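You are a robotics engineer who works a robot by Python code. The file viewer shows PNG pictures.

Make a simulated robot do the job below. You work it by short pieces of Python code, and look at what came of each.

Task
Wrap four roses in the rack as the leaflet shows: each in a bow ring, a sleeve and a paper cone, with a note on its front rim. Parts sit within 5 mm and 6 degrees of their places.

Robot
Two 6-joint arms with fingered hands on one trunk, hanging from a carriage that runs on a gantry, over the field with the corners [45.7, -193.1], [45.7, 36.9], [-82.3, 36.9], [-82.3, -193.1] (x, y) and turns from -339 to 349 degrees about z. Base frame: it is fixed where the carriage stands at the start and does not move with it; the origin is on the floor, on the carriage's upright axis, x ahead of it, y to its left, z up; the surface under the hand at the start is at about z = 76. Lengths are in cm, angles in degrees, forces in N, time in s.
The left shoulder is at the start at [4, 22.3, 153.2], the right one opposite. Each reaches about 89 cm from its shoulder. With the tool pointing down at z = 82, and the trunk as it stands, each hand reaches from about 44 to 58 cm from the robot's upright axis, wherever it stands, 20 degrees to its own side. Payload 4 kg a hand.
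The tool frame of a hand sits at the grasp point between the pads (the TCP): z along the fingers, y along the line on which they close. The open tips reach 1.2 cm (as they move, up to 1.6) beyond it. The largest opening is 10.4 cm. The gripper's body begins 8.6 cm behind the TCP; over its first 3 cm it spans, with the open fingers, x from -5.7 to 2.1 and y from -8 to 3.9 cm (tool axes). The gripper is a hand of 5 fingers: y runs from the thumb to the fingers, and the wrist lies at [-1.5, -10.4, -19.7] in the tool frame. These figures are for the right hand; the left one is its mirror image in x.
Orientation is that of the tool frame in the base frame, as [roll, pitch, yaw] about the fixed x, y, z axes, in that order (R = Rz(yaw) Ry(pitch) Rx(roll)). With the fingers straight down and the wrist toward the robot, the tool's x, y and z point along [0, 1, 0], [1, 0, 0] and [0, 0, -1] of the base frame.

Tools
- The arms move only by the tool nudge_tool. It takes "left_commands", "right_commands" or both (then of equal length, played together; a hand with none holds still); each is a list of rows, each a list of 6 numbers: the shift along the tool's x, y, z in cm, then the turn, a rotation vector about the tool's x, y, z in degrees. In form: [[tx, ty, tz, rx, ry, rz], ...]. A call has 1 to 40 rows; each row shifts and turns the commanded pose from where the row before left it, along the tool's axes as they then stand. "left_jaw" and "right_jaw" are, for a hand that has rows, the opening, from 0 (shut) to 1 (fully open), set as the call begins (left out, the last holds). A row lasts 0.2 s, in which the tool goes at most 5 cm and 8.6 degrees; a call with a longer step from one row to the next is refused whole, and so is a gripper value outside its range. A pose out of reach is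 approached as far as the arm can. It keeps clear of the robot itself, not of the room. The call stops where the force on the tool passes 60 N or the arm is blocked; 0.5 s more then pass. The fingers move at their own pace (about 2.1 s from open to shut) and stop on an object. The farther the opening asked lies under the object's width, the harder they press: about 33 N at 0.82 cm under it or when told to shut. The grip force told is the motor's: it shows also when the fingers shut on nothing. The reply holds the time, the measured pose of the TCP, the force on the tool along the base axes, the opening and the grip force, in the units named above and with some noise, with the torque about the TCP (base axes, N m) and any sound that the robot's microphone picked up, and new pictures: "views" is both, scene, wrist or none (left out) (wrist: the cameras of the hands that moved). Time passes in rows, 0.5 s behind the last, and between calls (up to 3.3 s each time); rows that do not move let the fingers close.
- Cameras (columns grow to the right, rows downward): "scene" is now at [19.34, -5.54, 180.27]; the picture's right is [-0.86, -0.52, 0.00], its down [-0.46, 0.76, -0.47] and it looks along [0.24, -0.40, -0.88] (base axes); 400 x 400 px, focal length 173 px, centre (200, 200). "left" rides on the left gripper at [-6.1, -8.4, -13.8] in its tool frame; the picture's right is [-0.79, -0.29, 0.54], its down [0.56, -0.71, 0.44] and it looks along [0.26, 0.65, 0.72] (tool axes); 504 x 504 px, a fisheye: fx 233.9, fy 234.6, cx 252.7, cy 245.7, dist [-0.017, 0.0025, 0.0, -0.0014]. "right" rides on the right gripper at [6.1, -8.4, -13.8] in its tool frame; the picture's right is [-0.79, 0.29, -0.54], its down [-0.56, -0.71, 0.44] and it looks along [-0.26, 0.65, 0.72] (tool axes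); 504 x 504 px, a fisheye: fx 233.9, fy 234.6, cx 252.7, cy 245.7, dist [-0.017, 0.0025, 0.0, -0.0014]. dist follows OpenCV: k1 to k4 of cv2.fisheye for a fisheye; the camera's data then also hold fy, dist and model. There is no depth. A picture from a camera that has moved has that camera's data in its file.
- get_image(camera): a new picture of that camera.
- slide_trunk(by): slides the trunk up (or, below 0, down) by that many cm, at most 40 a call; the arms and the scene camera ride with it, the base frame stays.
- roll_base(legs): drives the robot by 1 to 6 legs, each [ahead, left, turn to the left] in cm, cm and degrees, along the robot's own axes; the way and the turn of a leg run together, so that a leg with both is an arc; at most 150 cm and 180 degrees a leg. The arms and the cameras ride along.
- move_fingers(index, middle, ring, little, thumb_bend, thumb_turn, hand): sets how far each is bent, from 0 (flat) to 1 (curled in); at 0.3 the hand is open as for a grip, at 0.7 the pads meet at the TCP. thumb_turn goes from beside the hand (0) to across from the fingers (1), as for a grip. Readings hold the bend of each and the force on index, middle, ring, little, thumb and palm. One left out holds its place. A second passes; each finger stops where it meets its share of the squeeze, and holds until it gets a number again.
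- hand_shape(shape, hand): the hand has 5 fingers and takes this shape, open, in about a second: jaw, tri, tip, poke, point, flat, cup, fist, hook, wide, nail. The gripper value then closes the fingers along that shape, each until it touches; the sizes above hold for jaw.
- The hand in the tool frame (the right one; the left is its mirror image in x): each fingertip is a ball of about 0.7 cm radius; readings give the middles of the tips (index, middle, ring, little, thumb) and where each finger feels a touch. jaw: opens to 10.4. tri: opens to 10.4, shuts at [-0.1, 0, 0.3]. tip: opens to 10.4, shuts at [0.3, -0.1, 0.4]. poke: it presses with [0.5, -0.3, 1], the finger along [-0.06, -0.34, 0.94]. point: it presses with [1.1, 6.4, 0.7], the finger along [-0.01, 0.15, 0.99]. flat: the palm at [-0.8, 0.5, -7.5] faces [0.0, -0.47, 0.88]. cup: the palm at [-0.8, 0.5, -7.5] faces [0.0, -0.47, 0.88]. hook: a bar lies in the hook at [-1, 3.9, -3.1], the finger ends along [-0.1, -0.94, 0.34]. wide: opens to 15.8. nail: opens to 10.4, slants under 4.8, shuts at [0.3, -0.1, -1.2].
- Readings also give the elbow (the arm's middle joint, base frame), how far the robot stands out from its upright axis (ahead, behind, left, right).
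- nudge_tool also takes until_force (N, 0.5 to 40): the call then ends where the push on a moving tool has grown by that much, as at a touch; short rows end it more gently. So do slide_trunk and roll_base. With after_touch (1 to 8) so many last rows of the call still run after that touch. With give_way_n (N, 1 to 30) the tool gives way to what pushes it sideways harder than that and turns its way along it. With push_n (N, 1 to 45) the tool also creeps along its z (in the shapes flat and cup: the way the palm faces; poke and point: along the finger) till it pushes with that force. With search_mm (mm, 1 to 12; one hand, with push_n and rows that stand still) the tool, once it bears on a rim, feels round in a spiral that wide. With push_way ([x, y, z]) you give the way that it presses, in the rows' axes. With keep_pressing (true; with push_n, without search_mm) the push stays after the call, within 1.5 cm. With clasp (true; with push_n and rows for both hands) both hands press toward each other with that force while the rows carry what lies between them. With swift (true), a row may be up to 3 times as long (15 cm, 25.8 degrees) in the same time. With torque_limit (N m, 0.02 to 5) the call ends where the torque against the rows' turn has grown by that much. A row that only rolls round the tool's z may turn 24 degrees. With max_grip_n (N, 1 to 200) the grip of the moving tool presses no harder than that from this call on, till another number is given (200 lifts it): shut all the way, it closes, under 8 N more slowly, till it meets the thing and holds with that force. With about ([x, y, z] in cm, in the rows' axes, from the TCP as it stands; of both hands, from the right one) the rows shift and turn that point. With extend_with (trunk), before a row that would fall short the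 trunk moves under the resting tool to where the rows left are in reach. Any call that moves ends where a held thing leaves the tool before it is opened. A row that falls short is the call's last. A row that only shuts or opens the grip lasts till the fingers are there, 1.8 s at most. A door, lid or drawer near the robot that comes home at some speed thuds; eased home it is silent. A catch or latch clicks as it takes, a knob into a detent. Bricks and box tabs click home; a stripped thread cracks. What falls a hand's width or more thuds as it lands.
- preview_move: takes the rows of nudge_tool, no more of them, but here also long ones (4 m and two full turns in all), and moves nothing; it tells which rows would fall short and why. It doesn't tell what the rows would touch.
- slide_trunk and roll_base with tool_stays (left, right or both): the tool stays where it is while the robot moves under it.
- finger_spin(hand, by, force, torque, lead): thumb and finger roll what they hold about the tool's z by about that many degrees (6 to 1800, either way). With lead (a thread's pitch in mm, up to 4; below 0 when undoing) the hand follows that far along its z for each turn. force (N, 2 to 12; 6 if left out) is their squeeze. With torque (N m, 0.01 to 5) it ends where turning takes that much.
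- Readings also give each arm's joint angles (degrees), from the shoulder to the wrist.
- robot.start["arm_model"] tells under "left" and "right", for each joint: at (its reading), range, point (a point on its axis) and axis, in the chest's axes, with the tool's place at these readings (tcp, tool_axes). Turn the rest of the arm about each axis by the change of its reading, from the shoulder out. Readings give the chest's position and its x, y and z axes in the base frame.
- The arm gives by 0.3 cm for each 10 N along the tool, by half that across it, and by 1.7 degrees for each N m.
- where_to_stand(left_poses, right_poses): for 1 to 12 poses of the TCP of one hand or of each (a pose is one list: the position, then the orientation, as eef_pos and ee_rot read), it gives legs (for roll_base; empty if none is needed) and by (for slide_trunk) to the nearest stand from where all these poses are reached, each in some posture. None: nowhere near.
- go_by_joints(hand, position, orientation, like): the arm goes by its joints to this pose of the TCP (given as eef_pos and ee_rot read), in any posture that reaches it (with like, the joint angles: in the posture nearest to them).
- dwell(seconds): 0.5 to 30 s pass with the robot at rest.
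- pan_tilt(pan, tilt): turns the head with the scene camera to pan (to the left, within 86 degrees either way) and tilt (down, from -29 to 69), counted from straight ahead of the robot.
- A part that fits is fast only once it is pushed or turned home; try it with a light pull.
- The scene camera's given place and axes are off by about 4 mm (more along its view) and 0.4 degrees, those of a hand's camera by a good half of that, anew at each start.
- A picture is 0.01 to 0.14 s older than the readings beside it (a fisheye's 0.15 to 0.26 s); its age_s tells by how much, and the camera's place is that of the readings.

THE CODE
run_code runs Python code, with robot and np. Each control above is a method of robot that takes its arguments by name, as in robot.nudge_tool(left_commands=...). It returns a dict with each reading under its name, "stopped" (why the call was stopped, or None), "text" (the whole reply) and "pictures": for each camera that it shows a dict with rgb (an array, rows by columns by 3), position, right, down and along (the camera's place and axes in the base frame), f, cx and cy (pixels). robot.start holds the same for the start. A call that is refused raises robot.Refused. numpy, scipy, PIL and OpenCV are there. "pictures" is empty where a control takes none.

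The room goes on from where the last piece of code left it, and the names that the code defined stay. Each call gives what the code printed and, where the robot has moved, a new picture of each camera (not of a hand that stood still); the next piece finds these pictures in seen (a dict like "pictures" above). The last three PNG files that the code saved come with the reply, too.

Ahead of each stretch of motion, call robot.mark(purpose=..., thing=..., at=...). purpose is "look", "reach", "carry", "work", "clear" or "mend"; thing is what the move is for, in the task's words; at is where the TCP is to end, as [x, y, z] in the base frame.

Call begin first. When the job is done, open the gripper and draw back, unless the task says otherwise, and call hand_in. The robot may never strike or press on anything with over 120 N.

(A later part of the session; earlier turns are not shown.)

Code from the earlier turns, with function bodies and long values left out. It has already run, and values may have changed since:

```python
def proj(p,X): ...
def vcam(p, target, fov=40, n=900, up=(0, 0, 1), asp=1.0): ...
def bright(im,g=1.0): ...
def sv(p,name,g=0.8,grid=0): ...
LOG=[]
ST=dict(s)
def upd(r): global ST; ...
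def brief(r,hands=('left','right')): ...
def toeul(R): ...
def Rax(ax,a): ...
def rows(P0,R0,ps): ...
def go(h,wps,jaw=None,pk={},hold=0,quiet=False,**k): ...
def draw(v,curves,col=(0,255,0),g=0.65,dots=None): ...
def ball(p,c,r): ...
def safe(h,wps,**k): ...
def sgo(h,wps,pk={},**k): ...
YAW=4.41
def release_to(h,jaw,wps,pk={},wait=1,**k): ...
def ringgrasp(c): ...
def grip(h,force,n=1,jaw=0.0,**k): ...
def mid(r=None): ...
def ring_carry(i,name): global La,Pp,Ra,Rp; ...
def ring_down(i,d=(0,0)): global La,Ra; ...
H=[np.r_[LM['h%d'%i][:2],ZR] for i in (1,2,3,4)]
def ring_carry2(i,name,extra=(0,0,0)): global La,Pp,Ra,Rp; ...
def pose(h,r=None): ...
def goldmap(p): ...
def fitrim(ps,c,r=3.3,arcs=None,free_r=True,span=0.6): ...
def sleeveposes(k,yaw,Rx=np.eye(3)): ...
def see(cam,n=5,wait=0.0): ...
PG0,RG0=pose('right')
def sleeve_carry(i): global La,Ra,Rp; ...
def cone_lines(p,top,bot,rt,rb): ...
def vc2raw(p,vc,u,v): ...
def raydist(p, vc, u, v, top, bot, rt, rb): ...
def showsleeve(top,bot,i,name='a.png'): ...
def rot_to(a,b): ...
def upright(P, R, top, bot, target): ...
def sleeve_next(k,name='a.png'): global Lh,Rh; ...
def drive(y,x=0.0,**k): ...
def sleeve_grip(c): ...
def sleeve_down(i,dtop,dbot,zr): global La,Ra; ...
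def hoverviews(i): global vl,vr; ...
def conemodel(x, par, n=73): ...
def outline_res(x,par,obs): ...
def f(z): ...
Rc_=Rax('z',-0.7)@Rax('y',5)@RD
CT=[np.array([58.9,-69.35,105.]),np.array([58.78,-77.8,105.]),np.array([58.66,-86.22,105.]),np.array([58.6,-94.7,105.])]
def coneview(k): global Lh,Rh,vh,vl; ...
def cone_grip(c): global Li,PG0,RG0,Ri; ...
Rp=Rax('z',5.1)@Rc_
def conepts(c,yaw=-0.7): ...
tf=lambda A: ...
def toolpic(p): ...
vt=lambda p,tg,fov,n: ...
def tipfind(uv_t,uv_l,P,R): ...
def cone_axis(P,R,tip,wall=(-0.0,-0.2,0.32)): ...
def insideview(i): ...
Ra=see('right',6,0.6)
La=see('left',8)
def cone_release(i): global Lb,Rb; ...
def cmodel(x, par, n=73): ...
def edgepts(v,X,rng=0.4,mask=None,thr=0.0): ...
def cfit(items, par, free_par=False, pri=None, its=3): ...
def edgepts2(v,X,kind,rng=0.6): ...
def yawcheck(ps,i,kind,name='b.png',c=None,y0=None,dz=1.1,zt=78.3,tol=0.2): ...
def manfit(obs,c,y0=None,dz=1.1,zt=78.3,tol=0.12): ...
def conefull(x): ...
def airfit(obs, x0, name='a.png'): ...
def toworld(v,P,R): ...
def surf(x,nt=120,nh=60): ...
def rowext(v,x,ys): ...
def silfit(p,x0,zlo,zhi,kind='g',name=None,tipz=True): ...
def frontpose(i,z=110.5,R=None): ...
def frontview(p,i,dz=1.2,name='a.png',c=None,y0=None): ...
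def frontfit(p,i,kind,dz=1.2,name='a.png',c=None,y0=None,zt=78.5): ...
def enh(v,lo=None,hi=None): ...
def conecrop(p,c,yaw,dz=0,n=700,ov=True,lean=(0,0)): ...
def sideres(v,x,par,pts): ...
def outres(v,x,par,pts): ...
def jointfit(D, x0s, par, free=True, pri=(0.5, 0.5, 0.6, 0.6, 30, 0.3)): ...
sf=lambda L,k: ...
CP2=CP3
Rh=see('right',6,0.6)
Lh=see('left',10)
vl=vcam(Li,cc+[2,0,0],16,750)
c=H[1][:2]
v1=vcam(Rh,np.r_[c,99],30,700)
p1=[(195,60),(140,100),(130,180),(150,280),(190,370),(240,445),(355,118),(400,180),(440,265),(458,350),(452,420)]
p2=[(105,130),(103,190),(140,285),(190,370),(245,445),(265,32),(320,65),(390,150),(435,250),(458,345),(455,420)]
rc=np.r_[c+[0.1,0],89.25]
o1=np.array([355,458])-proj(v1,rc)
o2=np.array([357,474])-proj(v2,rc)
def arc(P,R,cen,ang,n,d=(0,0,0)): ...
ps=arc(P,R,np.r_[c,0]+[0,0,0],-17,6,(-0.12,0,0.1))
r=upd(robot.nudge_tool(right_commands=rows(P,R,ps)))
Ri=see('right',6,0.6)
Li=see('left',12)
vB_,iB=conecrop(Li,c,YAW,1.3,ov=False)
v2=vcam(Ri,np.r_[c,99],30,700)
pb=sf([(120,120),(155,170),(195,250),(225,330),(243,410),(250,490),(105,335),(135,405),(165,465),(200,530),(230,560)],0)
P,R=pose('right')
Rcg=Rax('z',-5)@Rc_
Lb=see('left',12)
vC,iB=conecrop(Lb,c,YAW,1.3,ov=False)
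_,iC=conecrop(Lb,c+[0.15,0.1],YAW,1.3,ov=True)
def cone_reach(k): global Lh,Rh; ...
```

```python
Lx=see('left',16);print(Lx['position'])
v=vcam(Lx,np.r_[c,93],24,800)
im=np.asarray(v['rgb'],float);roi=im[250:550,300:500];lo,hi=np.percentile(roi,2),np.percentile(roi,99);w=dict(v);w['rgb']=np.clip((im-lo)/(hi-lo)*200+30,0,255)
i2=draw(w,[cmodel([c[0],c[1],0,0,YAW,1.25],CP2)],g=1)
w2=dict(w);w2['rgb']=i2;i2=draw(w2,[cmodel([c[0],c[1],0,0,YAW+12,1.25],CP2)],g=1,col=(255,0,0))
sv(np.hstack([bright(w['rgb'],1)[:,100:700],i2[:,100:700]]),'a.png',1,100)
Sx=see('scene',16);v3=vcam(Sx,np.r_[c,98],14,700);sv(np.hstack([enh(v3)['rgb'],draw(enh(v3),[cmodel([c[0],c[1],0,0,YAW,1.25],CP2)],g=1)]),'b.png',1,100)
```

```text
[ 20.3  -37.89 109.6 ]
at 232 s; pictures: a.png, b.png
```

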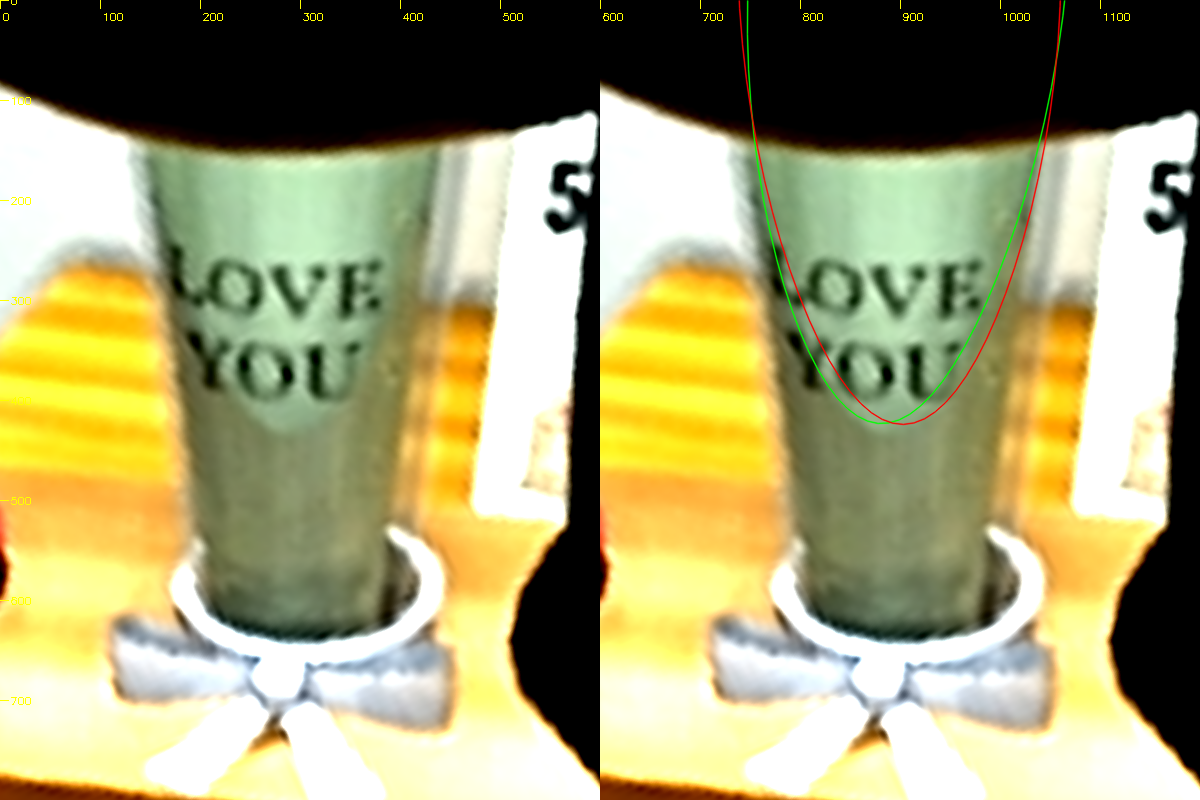

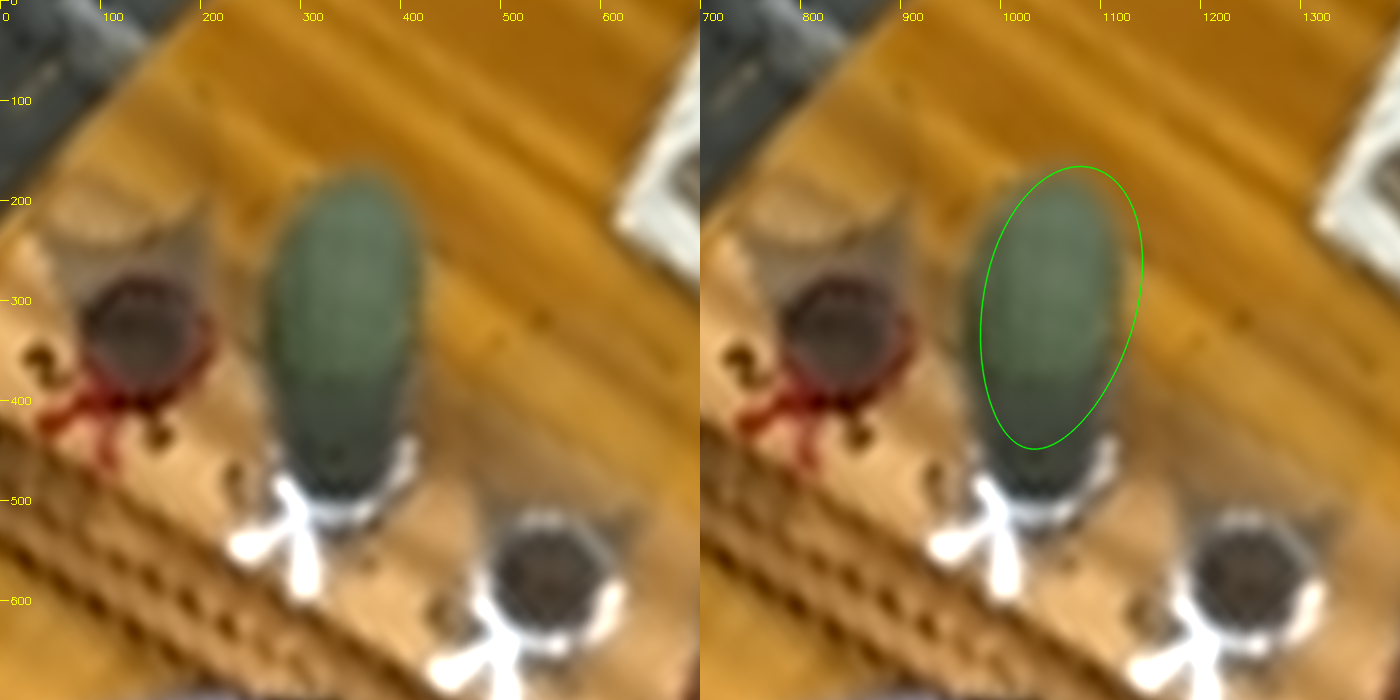

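```python
def cone_grip(c,F=4):
    global PG0,RG0,Ri,Li
    Pg=np.array([c[0]-0.03,c[1]+0.1,104.42])
    go('right',[(Pg,Rcg)],pk=dict(v=1.2))
    r=grip('right',F,n=4);print(r['right_fingertips'])
    PG0,RG0=pose('right')
    assert r['right_finger forces'][4]>2
def cone_carry(i,name):
    global Ra,La,Rp,vl,P,R
    robot.mark(purpose='carry',thing=name,at=(H[i]+[3.4,0.3,18.4]).round(1).tolist())
    P,R=pose('right');Rp=Rax('z',4)@Rcg
    sgo('right',[(P+[0,0,12],R,3),([P[0]-1,P[1],136],Rp)],pk=dict(v=3))
    drive(H[i][1]+26.5,x=-3)
    Ra=see('right',6,0.8);La=see('left',10);print(ST['right_fingertips'])
    P,R=pose('right')
    sv(vt(Ra,[0,-2.5,8],46,700),'a.png',0.75,100)
    vl=vcam(La,P-[3,0,22],55,1000)
    x,im=silfit(La,[P[0]-3.5,P[1],2.5,0,4,P[2]-104.42],P[2]-24,P[2]-2.5)
    sv(np.hstack([bright(vl['rgb'],0.7)[:900,250:750],im]),'b.png',1,100);return x
cone_grip([58.88,-77.62,105])
xs_=cone_carry(3,'green paper cone')
```

```text
t 233.7 stopped None base [-3.09, -51.84, 0.2] chest [-2.87, -51.73, 161.59]
  right [58.76, -77.5, 104.47] [-175.2, 0.3, 83.9] F [-0.3, -0.3, 0.5] T [0.01, 0.03, 0.03] w 2.78 g 0.0 ff [0.0, 0.0, 0.1, 0.0, 0.0, 0.1] q [27.4, -2.1, 0.0, 52.9, -7.6, -48.6, 10.0]
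  off [-0.08 -0.03  0.01] [-0.32 -0.14 -0.39]
t 235.5 stopped None base [-3.09, -51.84, 0.2] chest [-2.87, -51.73, 161.59]
  right [58.75, -77.51, 104.47] [-175.2, 0.3, 83.9] F [0.1, -0.3, 0.3] T [0.01, -0.02, -0.03] w 0.0 g 4.1 ff [3.4, 1.3, 0.0, 0.0, 4.7, 0.0] q [27.3, -2.1, 0.0, 53.0, -7.6, -48.6, 10.0]
   left_mean force [0.05, -0.02, 0.17]
   right_mean force [0.04, -0.04, 0.08]
   right_touch [[0.47, -0.25, 0.39], [-0.91, 0.03, 0.44], None, None, [0.05, -0.23, 0.37]]
[[0.64, 0.31, 0.46], [-0.96, 0.53, 0.4], [-2.66, -0.69, -6.02], [-4.23, -0.96, -6.45], [0.0, -0.92, 0.33]]
right 13 rows; err 0.0 qmin [  26.   -3.    0.   56.   -7. -103.    1.] qmax [ 39.  -2.   0.  96.  -3. -51.  10.] maxstep 5.9 end [  39.   -2.    0.   96.   -3. -103.    1.]
t 238.6 stopped None base [-3.09, -51.84, 0.2] chest [-2.87, -51.74, 161.59]
  right [57.87, -77.51, 135.85] [-175.0, 0.1, 88.6] F [0.2, 0.2, 0.8] T [0.03, 0.03, -0.01] w 0.0 g 3.8 ff [3.1, 1.4, 0.0, 0.0, 4.4, 0.0] q [38.7, -2.2, 0.0, 96.2, -3.3, -102.9, 0.8]
   right_touch [[0.47, -0.26, 0.33], [-0.87, 0.01, 0.45], None, None, [0.08, -0.19, 0.32]]
  off [ 0.05  0.01 -0.14] [-0.12  0.04  0.33]
drive [-2.64, -21.39, 0.4] None 240.8
[[0.64, 0.31, 0.46], [-0.96, 0.53, 0.4], [-2.67, -0.43, -6.25], [-4.23, -0.99, -6.79], [0.02, -0.81, 0.32]]
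sil [ 54.64 -47.13   3.43   0.79   4.43  31.48  -0.04] sd yaw 1.42 rms 0.94
at 241 s; pictures: scene, right, left, a.png, b.png
```

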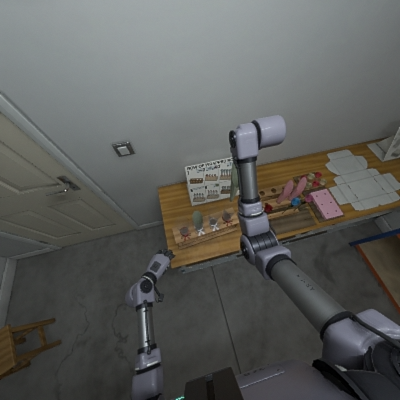

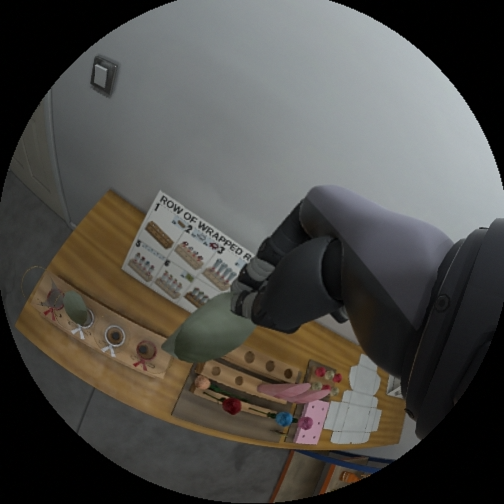

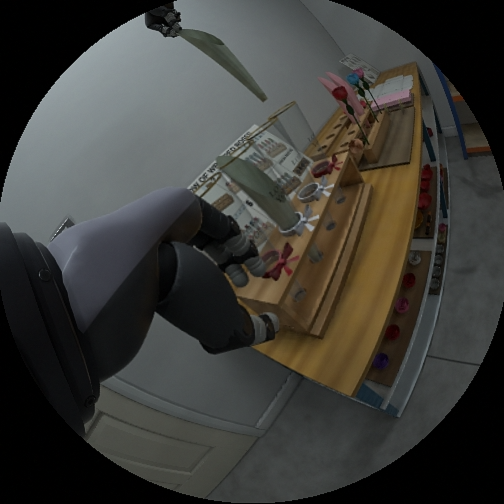

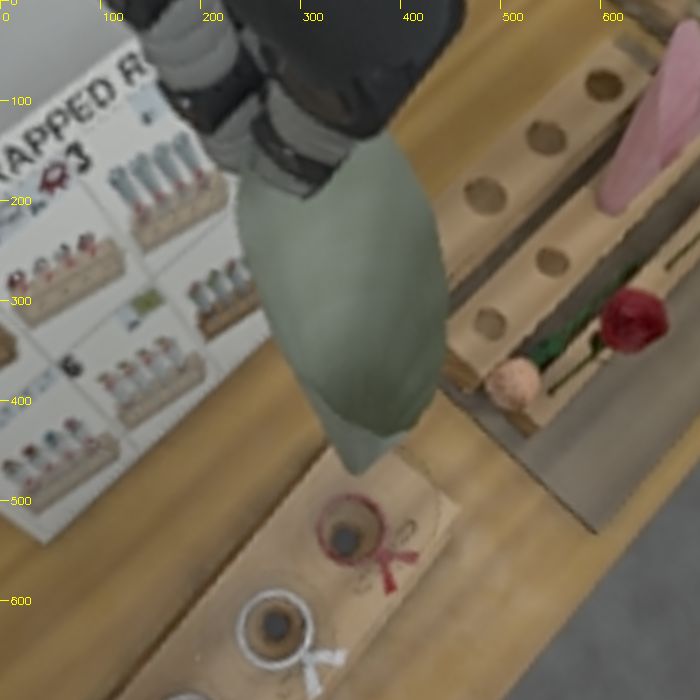

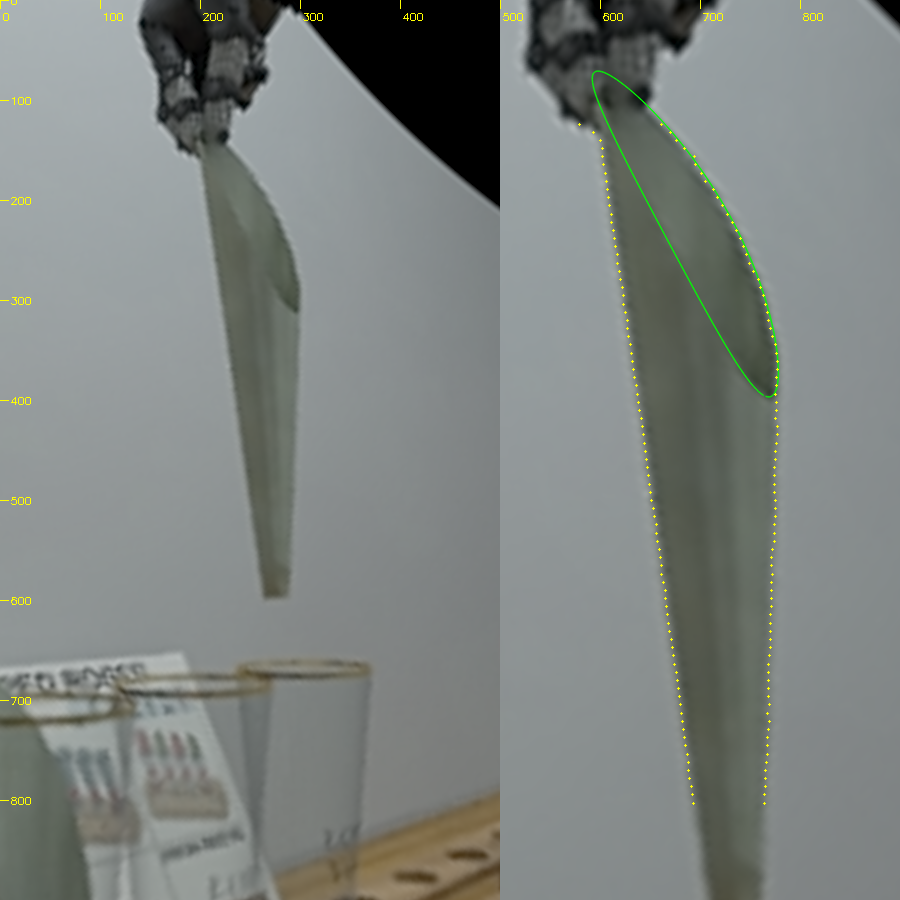

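```python
import inspect
print(CP2, H)
print(brief() if callable(brief) and brief.__code__.co_argcount==0 else '')
```

```text
[ 2.71  0.09 98.66  6.27  0.03] [array([ 49.57, -20.87,  87.98]), array([ 50.26, -29.82,  87.98]), array([ 50.96, -38.78,  87.98]), array([ 51.64, -47.76,  87.98])]
at 241 s; pictures: none, as the robot has not moved
```

```python
P,R=pose('right');print(P,toeul(R))
tip=tipfind((357,461),(526,597),P,R); top,W=cone_axis(P,R,tip,(-0.2,-0.2,0.32)); print(top,W)
P1,R1_=upright(P,R,top,tip,[H[3][0],H[3][1],top[2]-1]);print(P1,toeul(R1_))
Ra2=see('right',6,0.3);La2=see('left',10)
v=vt(Ra2,[0,-2.5,8],46,700)
i1=bright(v['rgb'],0.75)
vl2=vcam(La2,P-[3,0,22],55,1000)
x,im=silfit(La2,[P[0]-3.5,P[1],2.5,0,4,P[2]-104.42],P[2]-24,P[2]-2.5)
sv(v,'a.png',0.75,100)
sv(np.hstack([bright(vl2['rgb'],0.7)[:900,250:750],im]),'b.png',1,100)
s=see('scene',4); sv(vcam(s,[52,-55,90],50,900),'c.png',0.8,100)
print(ST['right_fingertips'],ST['right_finger forces'])
```

```text
[ 57.93 -47.06 135.92] [-175.05    0.07   88.62]
tip [ 53.75 -48.05 108.64] on right ray [ 53.65 -48.12 108.64] miss 0.1210382662453949 tool [-1.13 -1.87 27.55]
[ 54.4  -47.19 135.71] [ 57.7  -47.26 135.62]
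[ 55.16 -47.65 135.03] [-176.57   -1.96   88.64]
sil [ 54.64 -47.13   3.43   0.79   4.46  31.48  -0.04] sd yaw 1.42 rms 0.94
[[0.64, 0.31, 0.46], [-0.96, 0.53, 0.4], [-2.67, -0.43, -6.25], [-4.23, -0.99, -6.79], [0.02, -0.81, 0.32]] [3.3, 1.4, 0.0, 0.1, 4.7, 0.1]
at 241 s; pictures: a.png, b.png, c.png
```

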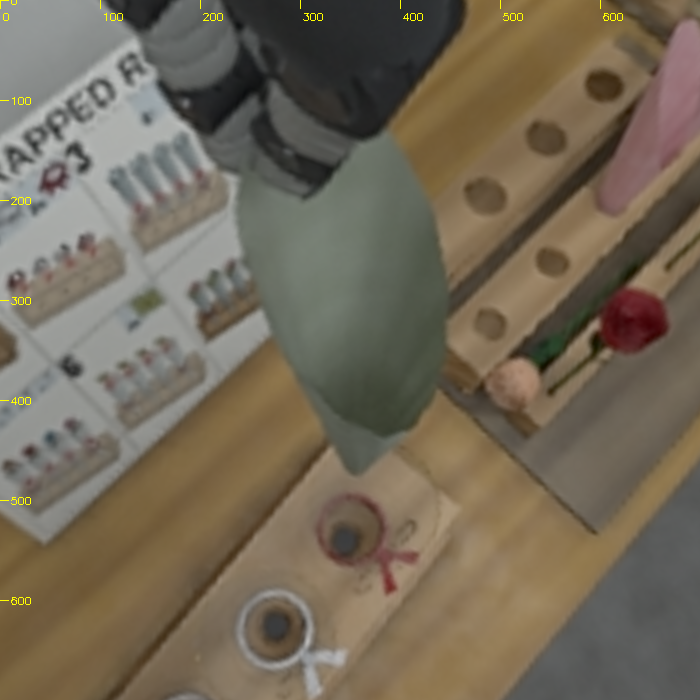

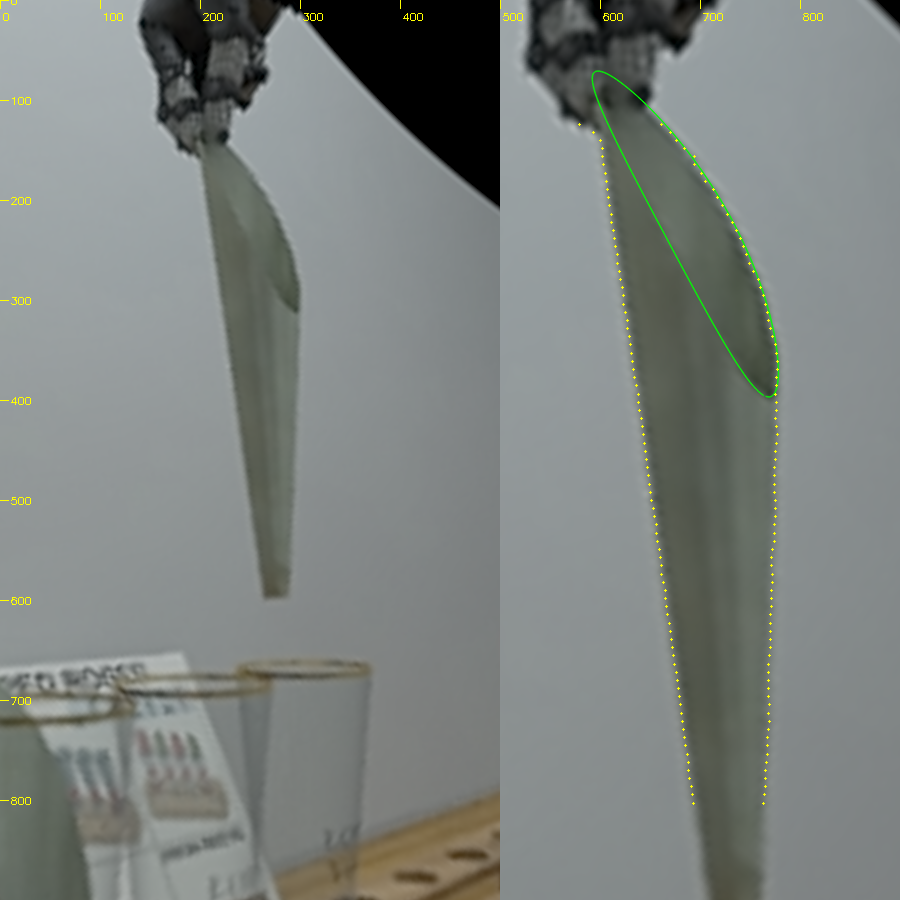

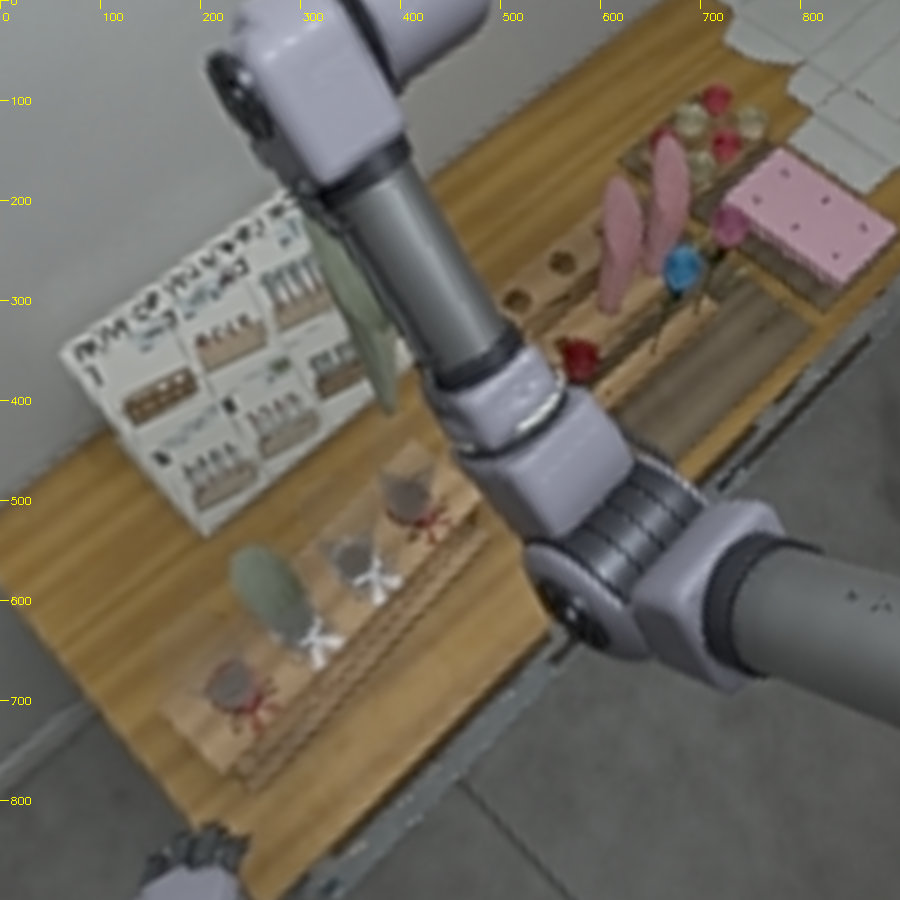

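```python
robot.mark(purpose='carry',thing='green paper cone',at=[55.0,-47.5,106.6])
P1,R1_=upright(P,R,top+[0.1,0.05,0],tip,[H[3][0],H[3][1],top[2]-1])
cen=np.r_[H[3][:2],P1[2]]
Pc=cen+Rax('z',-2.5)@(P1-cen);Rcn=Rax('z',-2.5)@R1_
print(Pc,toeul(Rcn))
sgo('right',[(Pc,Rcn,1.5),([Pc[0],Pc[1],109.0],Rcn)],pk=dict(v=2.5))
Ra=see('right',6,0.7);La=see('left',10);insideview(3)
P,R=pose('right');print(P,toeul(R),ST['right_finger forces'])
v4,im=conecrop(La,H[3][:2],2,dz=P[2]-104.42,ov=False)
_,im2=conecrop(La,H[3][:2],2,dz=P[2]-104.42,ov=True)
sv(np.hstack([im,im2]),'b.png',1,50)
```

```text
[ 55.06 -47.85 135.03] [-176.78   -2.07   86.15]
right 14 rows; err 0.0 qmin [  17.   -2.    0.   77.   -3. -103.    2.] qmax [ 37.  -0.   0. 104.  -1. -61.   5.] maxstep 4.4 end [ 17.  -0.   0.  77.  -1. -61.   5.]
t 244.1 stopped None base [-2.85, -21.68, 0.4] chest [-2.68, -21.26, 161.51]
  right [55.02, -47.83, 109.04] [-176.6, -2.2, 86.1] F [0.4, -0.3, -0.1] T [-0.01, 0.01, 0.03] w 0.0 g 4.2 ff [0.0, 0.1, 0.0, 0.1, 0.0, 0.1] q [17.4, -0.2, 0.0, 77.2, -0.9, -60.9, 5.0]
  off [-0.09 -0.02  0.09] [ 0.08  0.2  -0.04]
[ 54.97 -47.86 109.1 ] [-176.58   -2.14   86.1 ] [0.0, 0.1, 0.0, 0.1, 0.0, 0.1]
at 251 s; pictures: scene, right, a.png, b.png
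```

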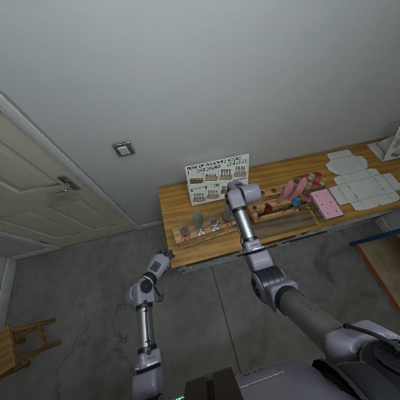

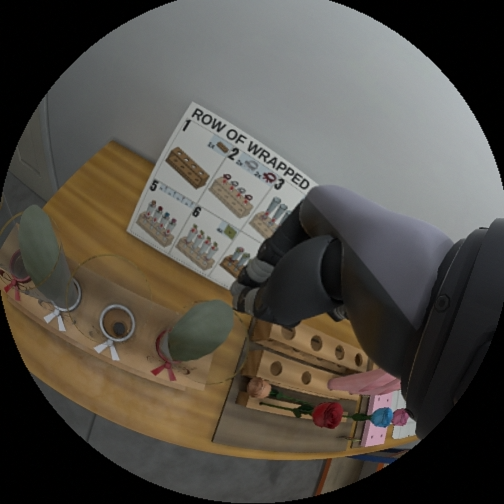

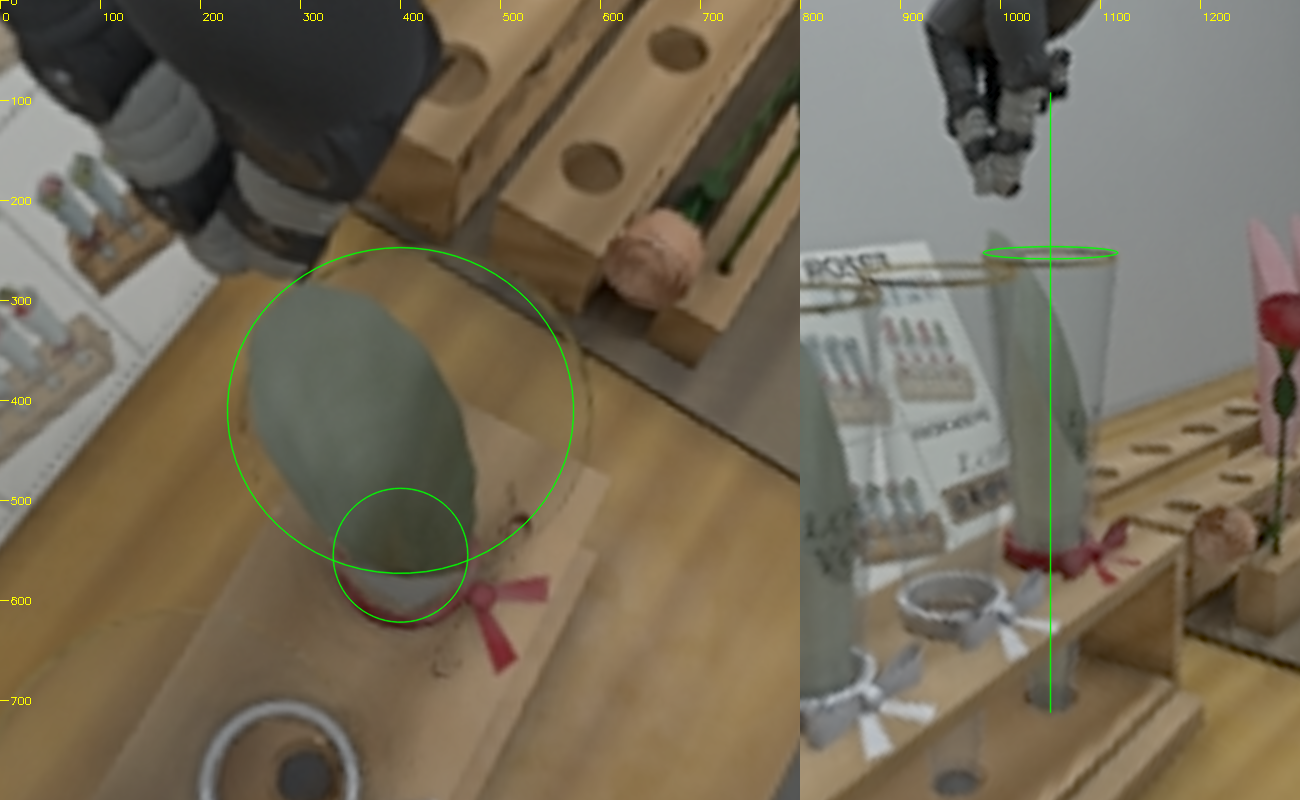

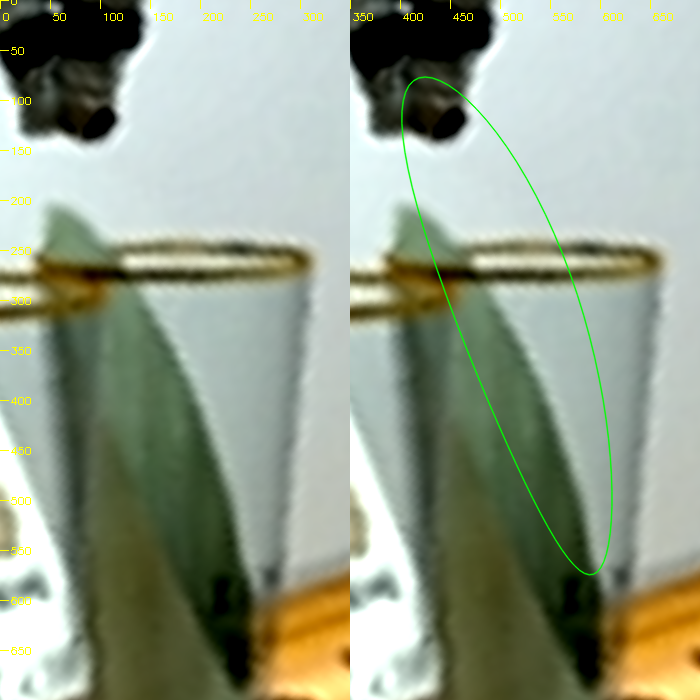

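```python
print(LOG[-1])
La=see('left',14);Ra=see('right',8)
v4,im=conecrop(La,H[3][:2],4.4,dz=1.25,ov=False)
ims=[im]
for yw in (-4,4.4,12):
    ims.append(conecrop(La,H[3][:2],yw,dz=1.25,ov=True)[1])
sv(np.hstack(ims),'a.png',1,50)
top=np.r_[H[3][:2],100]
v=vcam(Ra,top,40,700)
sv(np.hstack([draw(v,[cmodel([H[3][0],H[3][1],0,0,yw,1.25],CP2)],g=0.7) for yw in (4.4,14)]),'b.png',1,50)
```

```text
clock: 244.1
left_eef_pos: [33.7, -10.85, 99.53]
left_ee_rot: [160.4, -0.1, 48.7]
left_ft_force: [-0.2, -0.1, 0.3]
left_ft_torque: [-0.02, 0.01, -0.01]
left_width: 3.23
left_grip_force: 0.0
left_shape: jaw
left_bend: [0.58, 0.58, 0.58, 0.58, 0.57, 1.0]
left_finger forces: [0.1, 0.1, 0.1, 0.0, 0.0, 0.0]
left_fingertips: [[-0.81, 2.18, 0.43], [1.08, 2.27, 0.25], [2.77, 2.32, 0.02], [4.73, 2.47, -1.21], [0.03, -2.3, 0.27]]
left_joint angles: [-18.0, -6.5, 0.0, 97.3, 46.6, -45.0, -70.0]
left_elbow: [-6.53, -3.05, 128.38]
right_eef_pos: [55.02, -47.83, 109.04]
right_ee_rot: [-176.6, -2.2, 86.1]
right_ft_force: [0.4, -0.3, -0.1]
right_ft_torque: [-0.01, 0.01, 0.03]
right_width: 0.0
right_grip_force: 4.2
right_shape: tri
right_bend: [0.7, 0.71, 0.99, 1.0, 0.7, 1.0]
right_finger forces: [0.0, 0.1, 0.0, 0.1, 0.0, 0.1]
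right_fingertips: [[0.52, 0.03, 0.26], [-0.94, 0.29, 0.32], [-2.59, -0.56, -6.22], [-4.19, -0.95, -6.67], [0.03, -0.52, 0.3]]
right_joint angles: [17.4, -0.2, 0.0, 77.2, -0.9, -60.9, 5.0]
right_elbow: [14.62, -43.44, 129.76]
right joints allow a turn about the tool's z of: [100.0, -80.0]
trunk travel left (down, up): [-79.0, 1.0]
robot x, y, heading: [-2.85, -21.68, 0.4]
stands out: [62.3, 9.5, 28.4, 33.5]
chest position: [-2.68, -21.26, 161.51]
chest axes: [[1.0, 0.0051, 0.0], [-0.0051, 1.0, 0.0], [0.0, 0.0, 1.0]]
head pan, tilt: [-14.9, 64.1]
at 259 s; pictures: a.png, b.png
```

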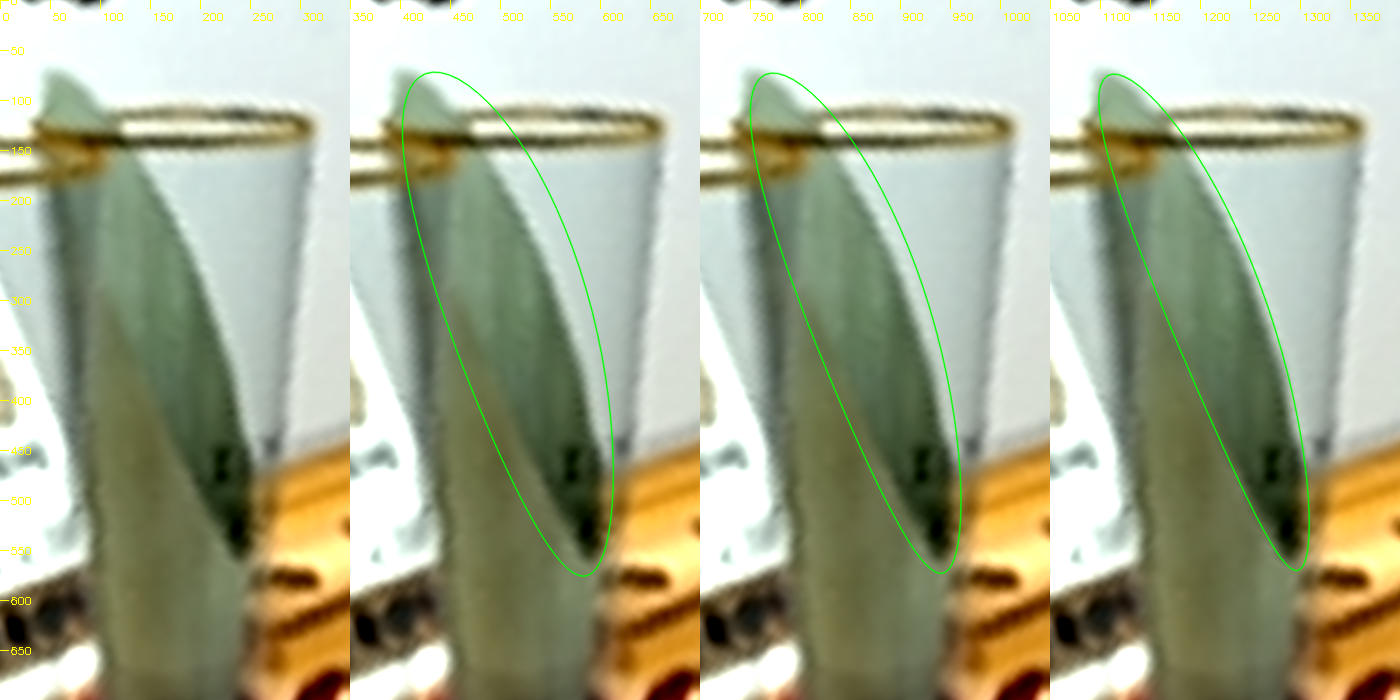

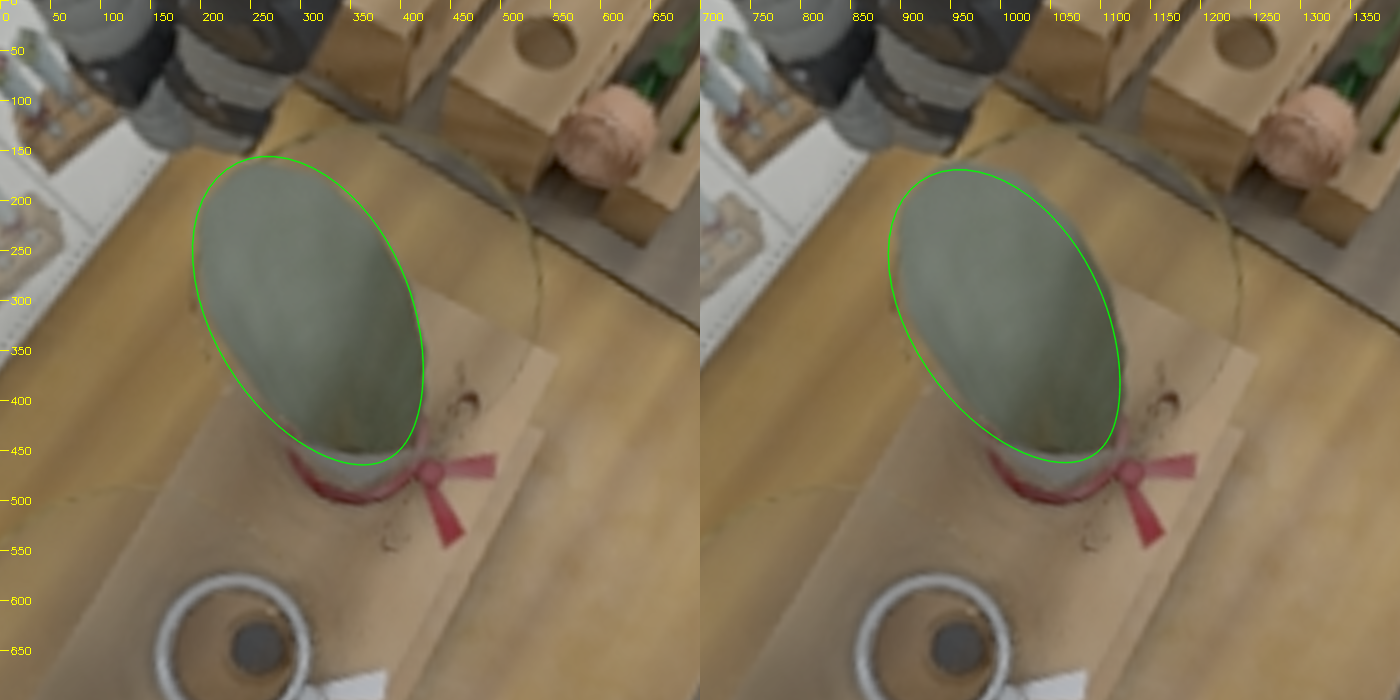

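```python
L4side,R4top=La,Ra
k=2
robot.mark(purpose='reach',thing='pink paper cone',at=(CT[k]-[0,0,0.6]).round(1).tolist())
drive(CT[k][1]+26.5,x=-3)
sgo('right',[(CT[k]+[0.15,0,2.6],Rcg)],jaw=0.28,pk=dict(v=1.5))
Rh=see('right',6,0.6);Lh=see('left',14)
P,R=pose('right');T=np.array(ST['right_fingertips'])@R.T+P;print(T[[0,1,4]])
X=cmodel([CT[k][0]-3.38,CT[k][1],0.7,0,-1,0],CP2)
vh=vcam(Rh,CT[k]-[2,0,3],50,750);i1=draw(vh,[X]+[ball(vh,T[i],.7) for i in(0,1,4)],g=0.75)
vl=vcam(Lh,CT[k]-[1,0,3],20,750);i2=draw(vl,[X]+[ball(vl,T[i],.7) for i in(0,1,4)],g=0.75)
sv(np.hstack([i1,i2[:,75:675]]),'a.png',1,100)
ims=[conecrop(Lh,H[3][:2],4.4,dz=1.25,ov=False)[1]]+[conecrop(Lh,H[3][:2],yw,dz=1.25)[1] for yw in (4.4,12)]+[conecrop(Lh,H[1][:2],4.4,dz=1.25,ov=False)[1]]
sv(np.hstack(ims),'b.png',1,50);print(Lh['position'])
```

```text
drive [-3.26, -59.01, 0.5] None 262.0
right 5 rows; err 0.0 qmin [ 18.  -1.   0.  61.  -5. -61.   5.] qmax [ 27.  -0.   0.  76.  -1. -55.   8.] maxstep 5.3 end [ 27.  -1.   0.  61.  -5. -55.   8.]
t 264.6 stopped None base [-2.93, -59.25, 0.4] chest [-2.95, -59.24, 161.67]
  right [59.02, -86.16, 107.58] [-174.8, 0.1, 84.2] F [-0.3, -0.6, -0.8] T [0.01, -0.03, -0.01] w 2.68 g 0.1 ff [0.0, 0.1, 0.1, 0.0, 0.0, 0.0] q [26.9, -0.8, 0.0, 60.0, -5.0, -55.3, 7.9]
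  off [ 0.17 -0.03 -0.06] [-0.1   0.16 -0.1 ]
[[ 61.11 -85.75 106.97]
 [ 61.01 -87.46 106.92]
 [ 56.76 -85.98 107.47]]
[ 20.23 -45.26 109.71]
at 265 s; pictures: scene, right, left, a.png, b.png
```

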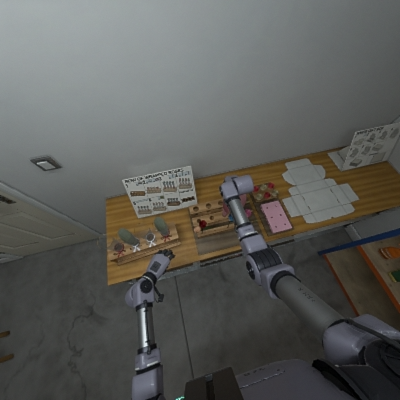

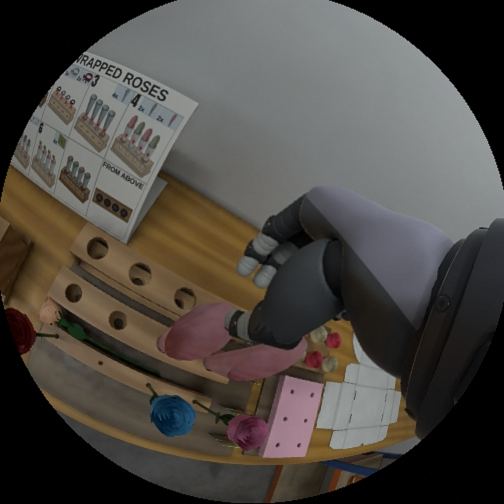

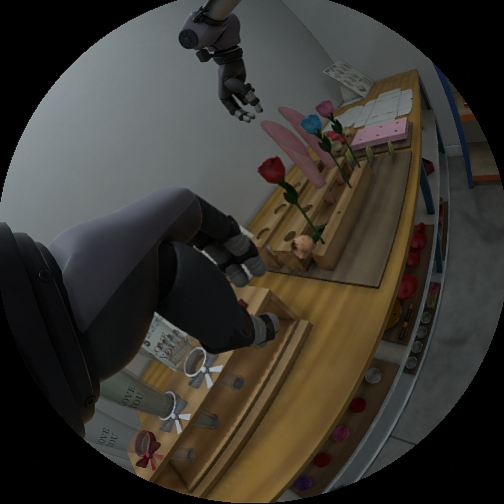

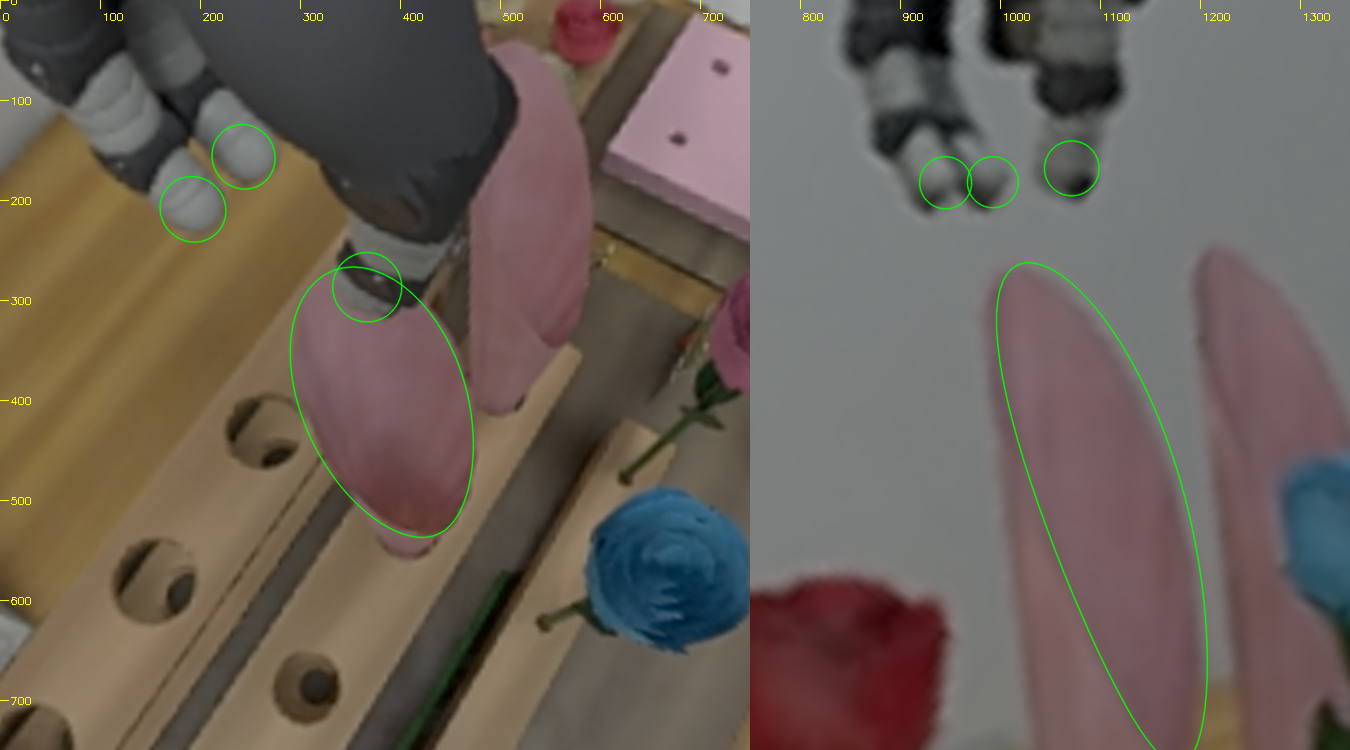

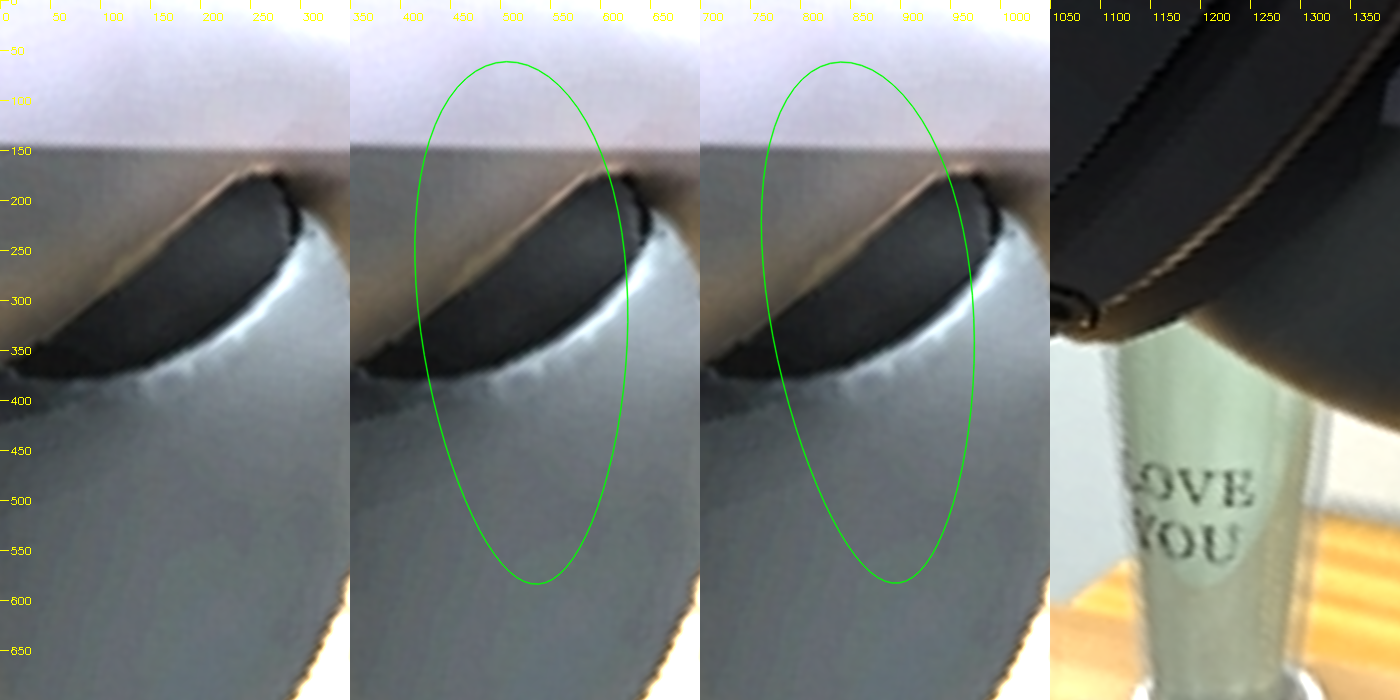

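```python
c=CT[2][:2]+[0.12,0.1]
Pg=np.array([c[0]-0.03,c[1]+0.1,104.3])
go('right',[(Pg,Rcg)],pk=dict(v=1.2))
r=grip('right',4,n=4);print(r['right_fingertips'])
PG0,RG0=pose('right')
assert r['right_finger forces'][4]>2
x=cone_carry(0,'pink paper cone')
print(ST['right_finger forces'])
```

```text
t 266.0 stopped None base [-2.93, -59.25, 0.4] chest [-2.94, -59.24, 161.67]
  right [58.72, -85.98, 104.37] [-174.8, 0.1, 84.2] F [-0.8, 0.7, 0.1] T [-0.03, 0.03, -0.02] w 2.68 g 0.1 ff [0.0, 0.1, 0.0, 0.0, 0.0, 0.0] q [27.8, -1.0, 0.0, 52.5, -5.7, -48.6, 8.8]
  off [-0.04 -0.05  0.12] [-0.14  0.12 -0.12]
t 268.0 stopped None base [-2.93, -59.25, 0.4] chest [-2.94, -59.24, 161.67]
  right [58.7, -85.98, 104.35] [-174.9, 0.1, 84.2] F [1.4, 0.6, 0.3] T [0.02, 0.0, 0.0] w 0.0 g 4.1 ff [3.0, 1.8, 0.0, 0.0, 4.8, 0.0] q [27.7, -1.0, 0.0, 52.5, -5.7, -48.6, 8.8]
   left_mean force [0.15, 0.12, 0.08]
   right_mean force [-0.09, 0.02, 0.21]
   right_touch [[0.66, -0.29, 0.43], [-1.04, -0.18, 0.42], None, None, [0.06, -0.42, 0.46]]
[[0.59, 0.3, 0.46], [-0.99, 0.26, 0.35], [-2.57, -0.73, -6.11], [-4.24, -0.86, -6.63], [0.05, -0.98, 0.41]]
right 13 rows; err 0.0 qmin [  26.   -1.    0.   56.   -6. -103.    1.] qmax [ 39.  -0.   0.  96.  -2. -51.   8.] maxstep 6.0 end [  39.   -0.    0.   96.   -2. -103.    1.]
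t 270.9 stopped None base [-2.93, -59.25, 0.4] chest [-2.94, -59.24, 161.67]
  right [57.68, -86.16, 135.86] [-175.4, 0.0, 88.2] F [-0.5, 0.4, 0.3] T [-0.03, 0.0, 0.02] w 0.0 g 3.8 ff [2.5, 1.8, 0.1, 0.0, 4.3, 0.0] q [38.4, -0.3, 0.0, 96.8, -1.5, -102.9, 1.5]
   right_touch [[0.63, -0.18, 0.43], [-0.99, -0.14, 0.41], None, None, [0.14, -0.3, 0.42]]
  off [-0.08 -0.16 -0.09] [-0.03 -0.37 -0.16]
drive [-2.7, 5.2, 0.2] None 274.6
[[0.59, 0.3, 0.46], [-0.99, 0.26, 0.35], [-2.75, -0.63, -6.24], [-4.25, -0.87, -6.8], [0.1, -0.81, 0.27]]
sil [ 54.34 -21.29   3.93   1.34  -6.82  31.53  -0.04] sd yaw 1.55 rms 0.58
[2.7, 2.0, 0.0, 0.1, 4.7, 0.0]
at 275 s; pictures: scene, right, left, a.png, b.png
```

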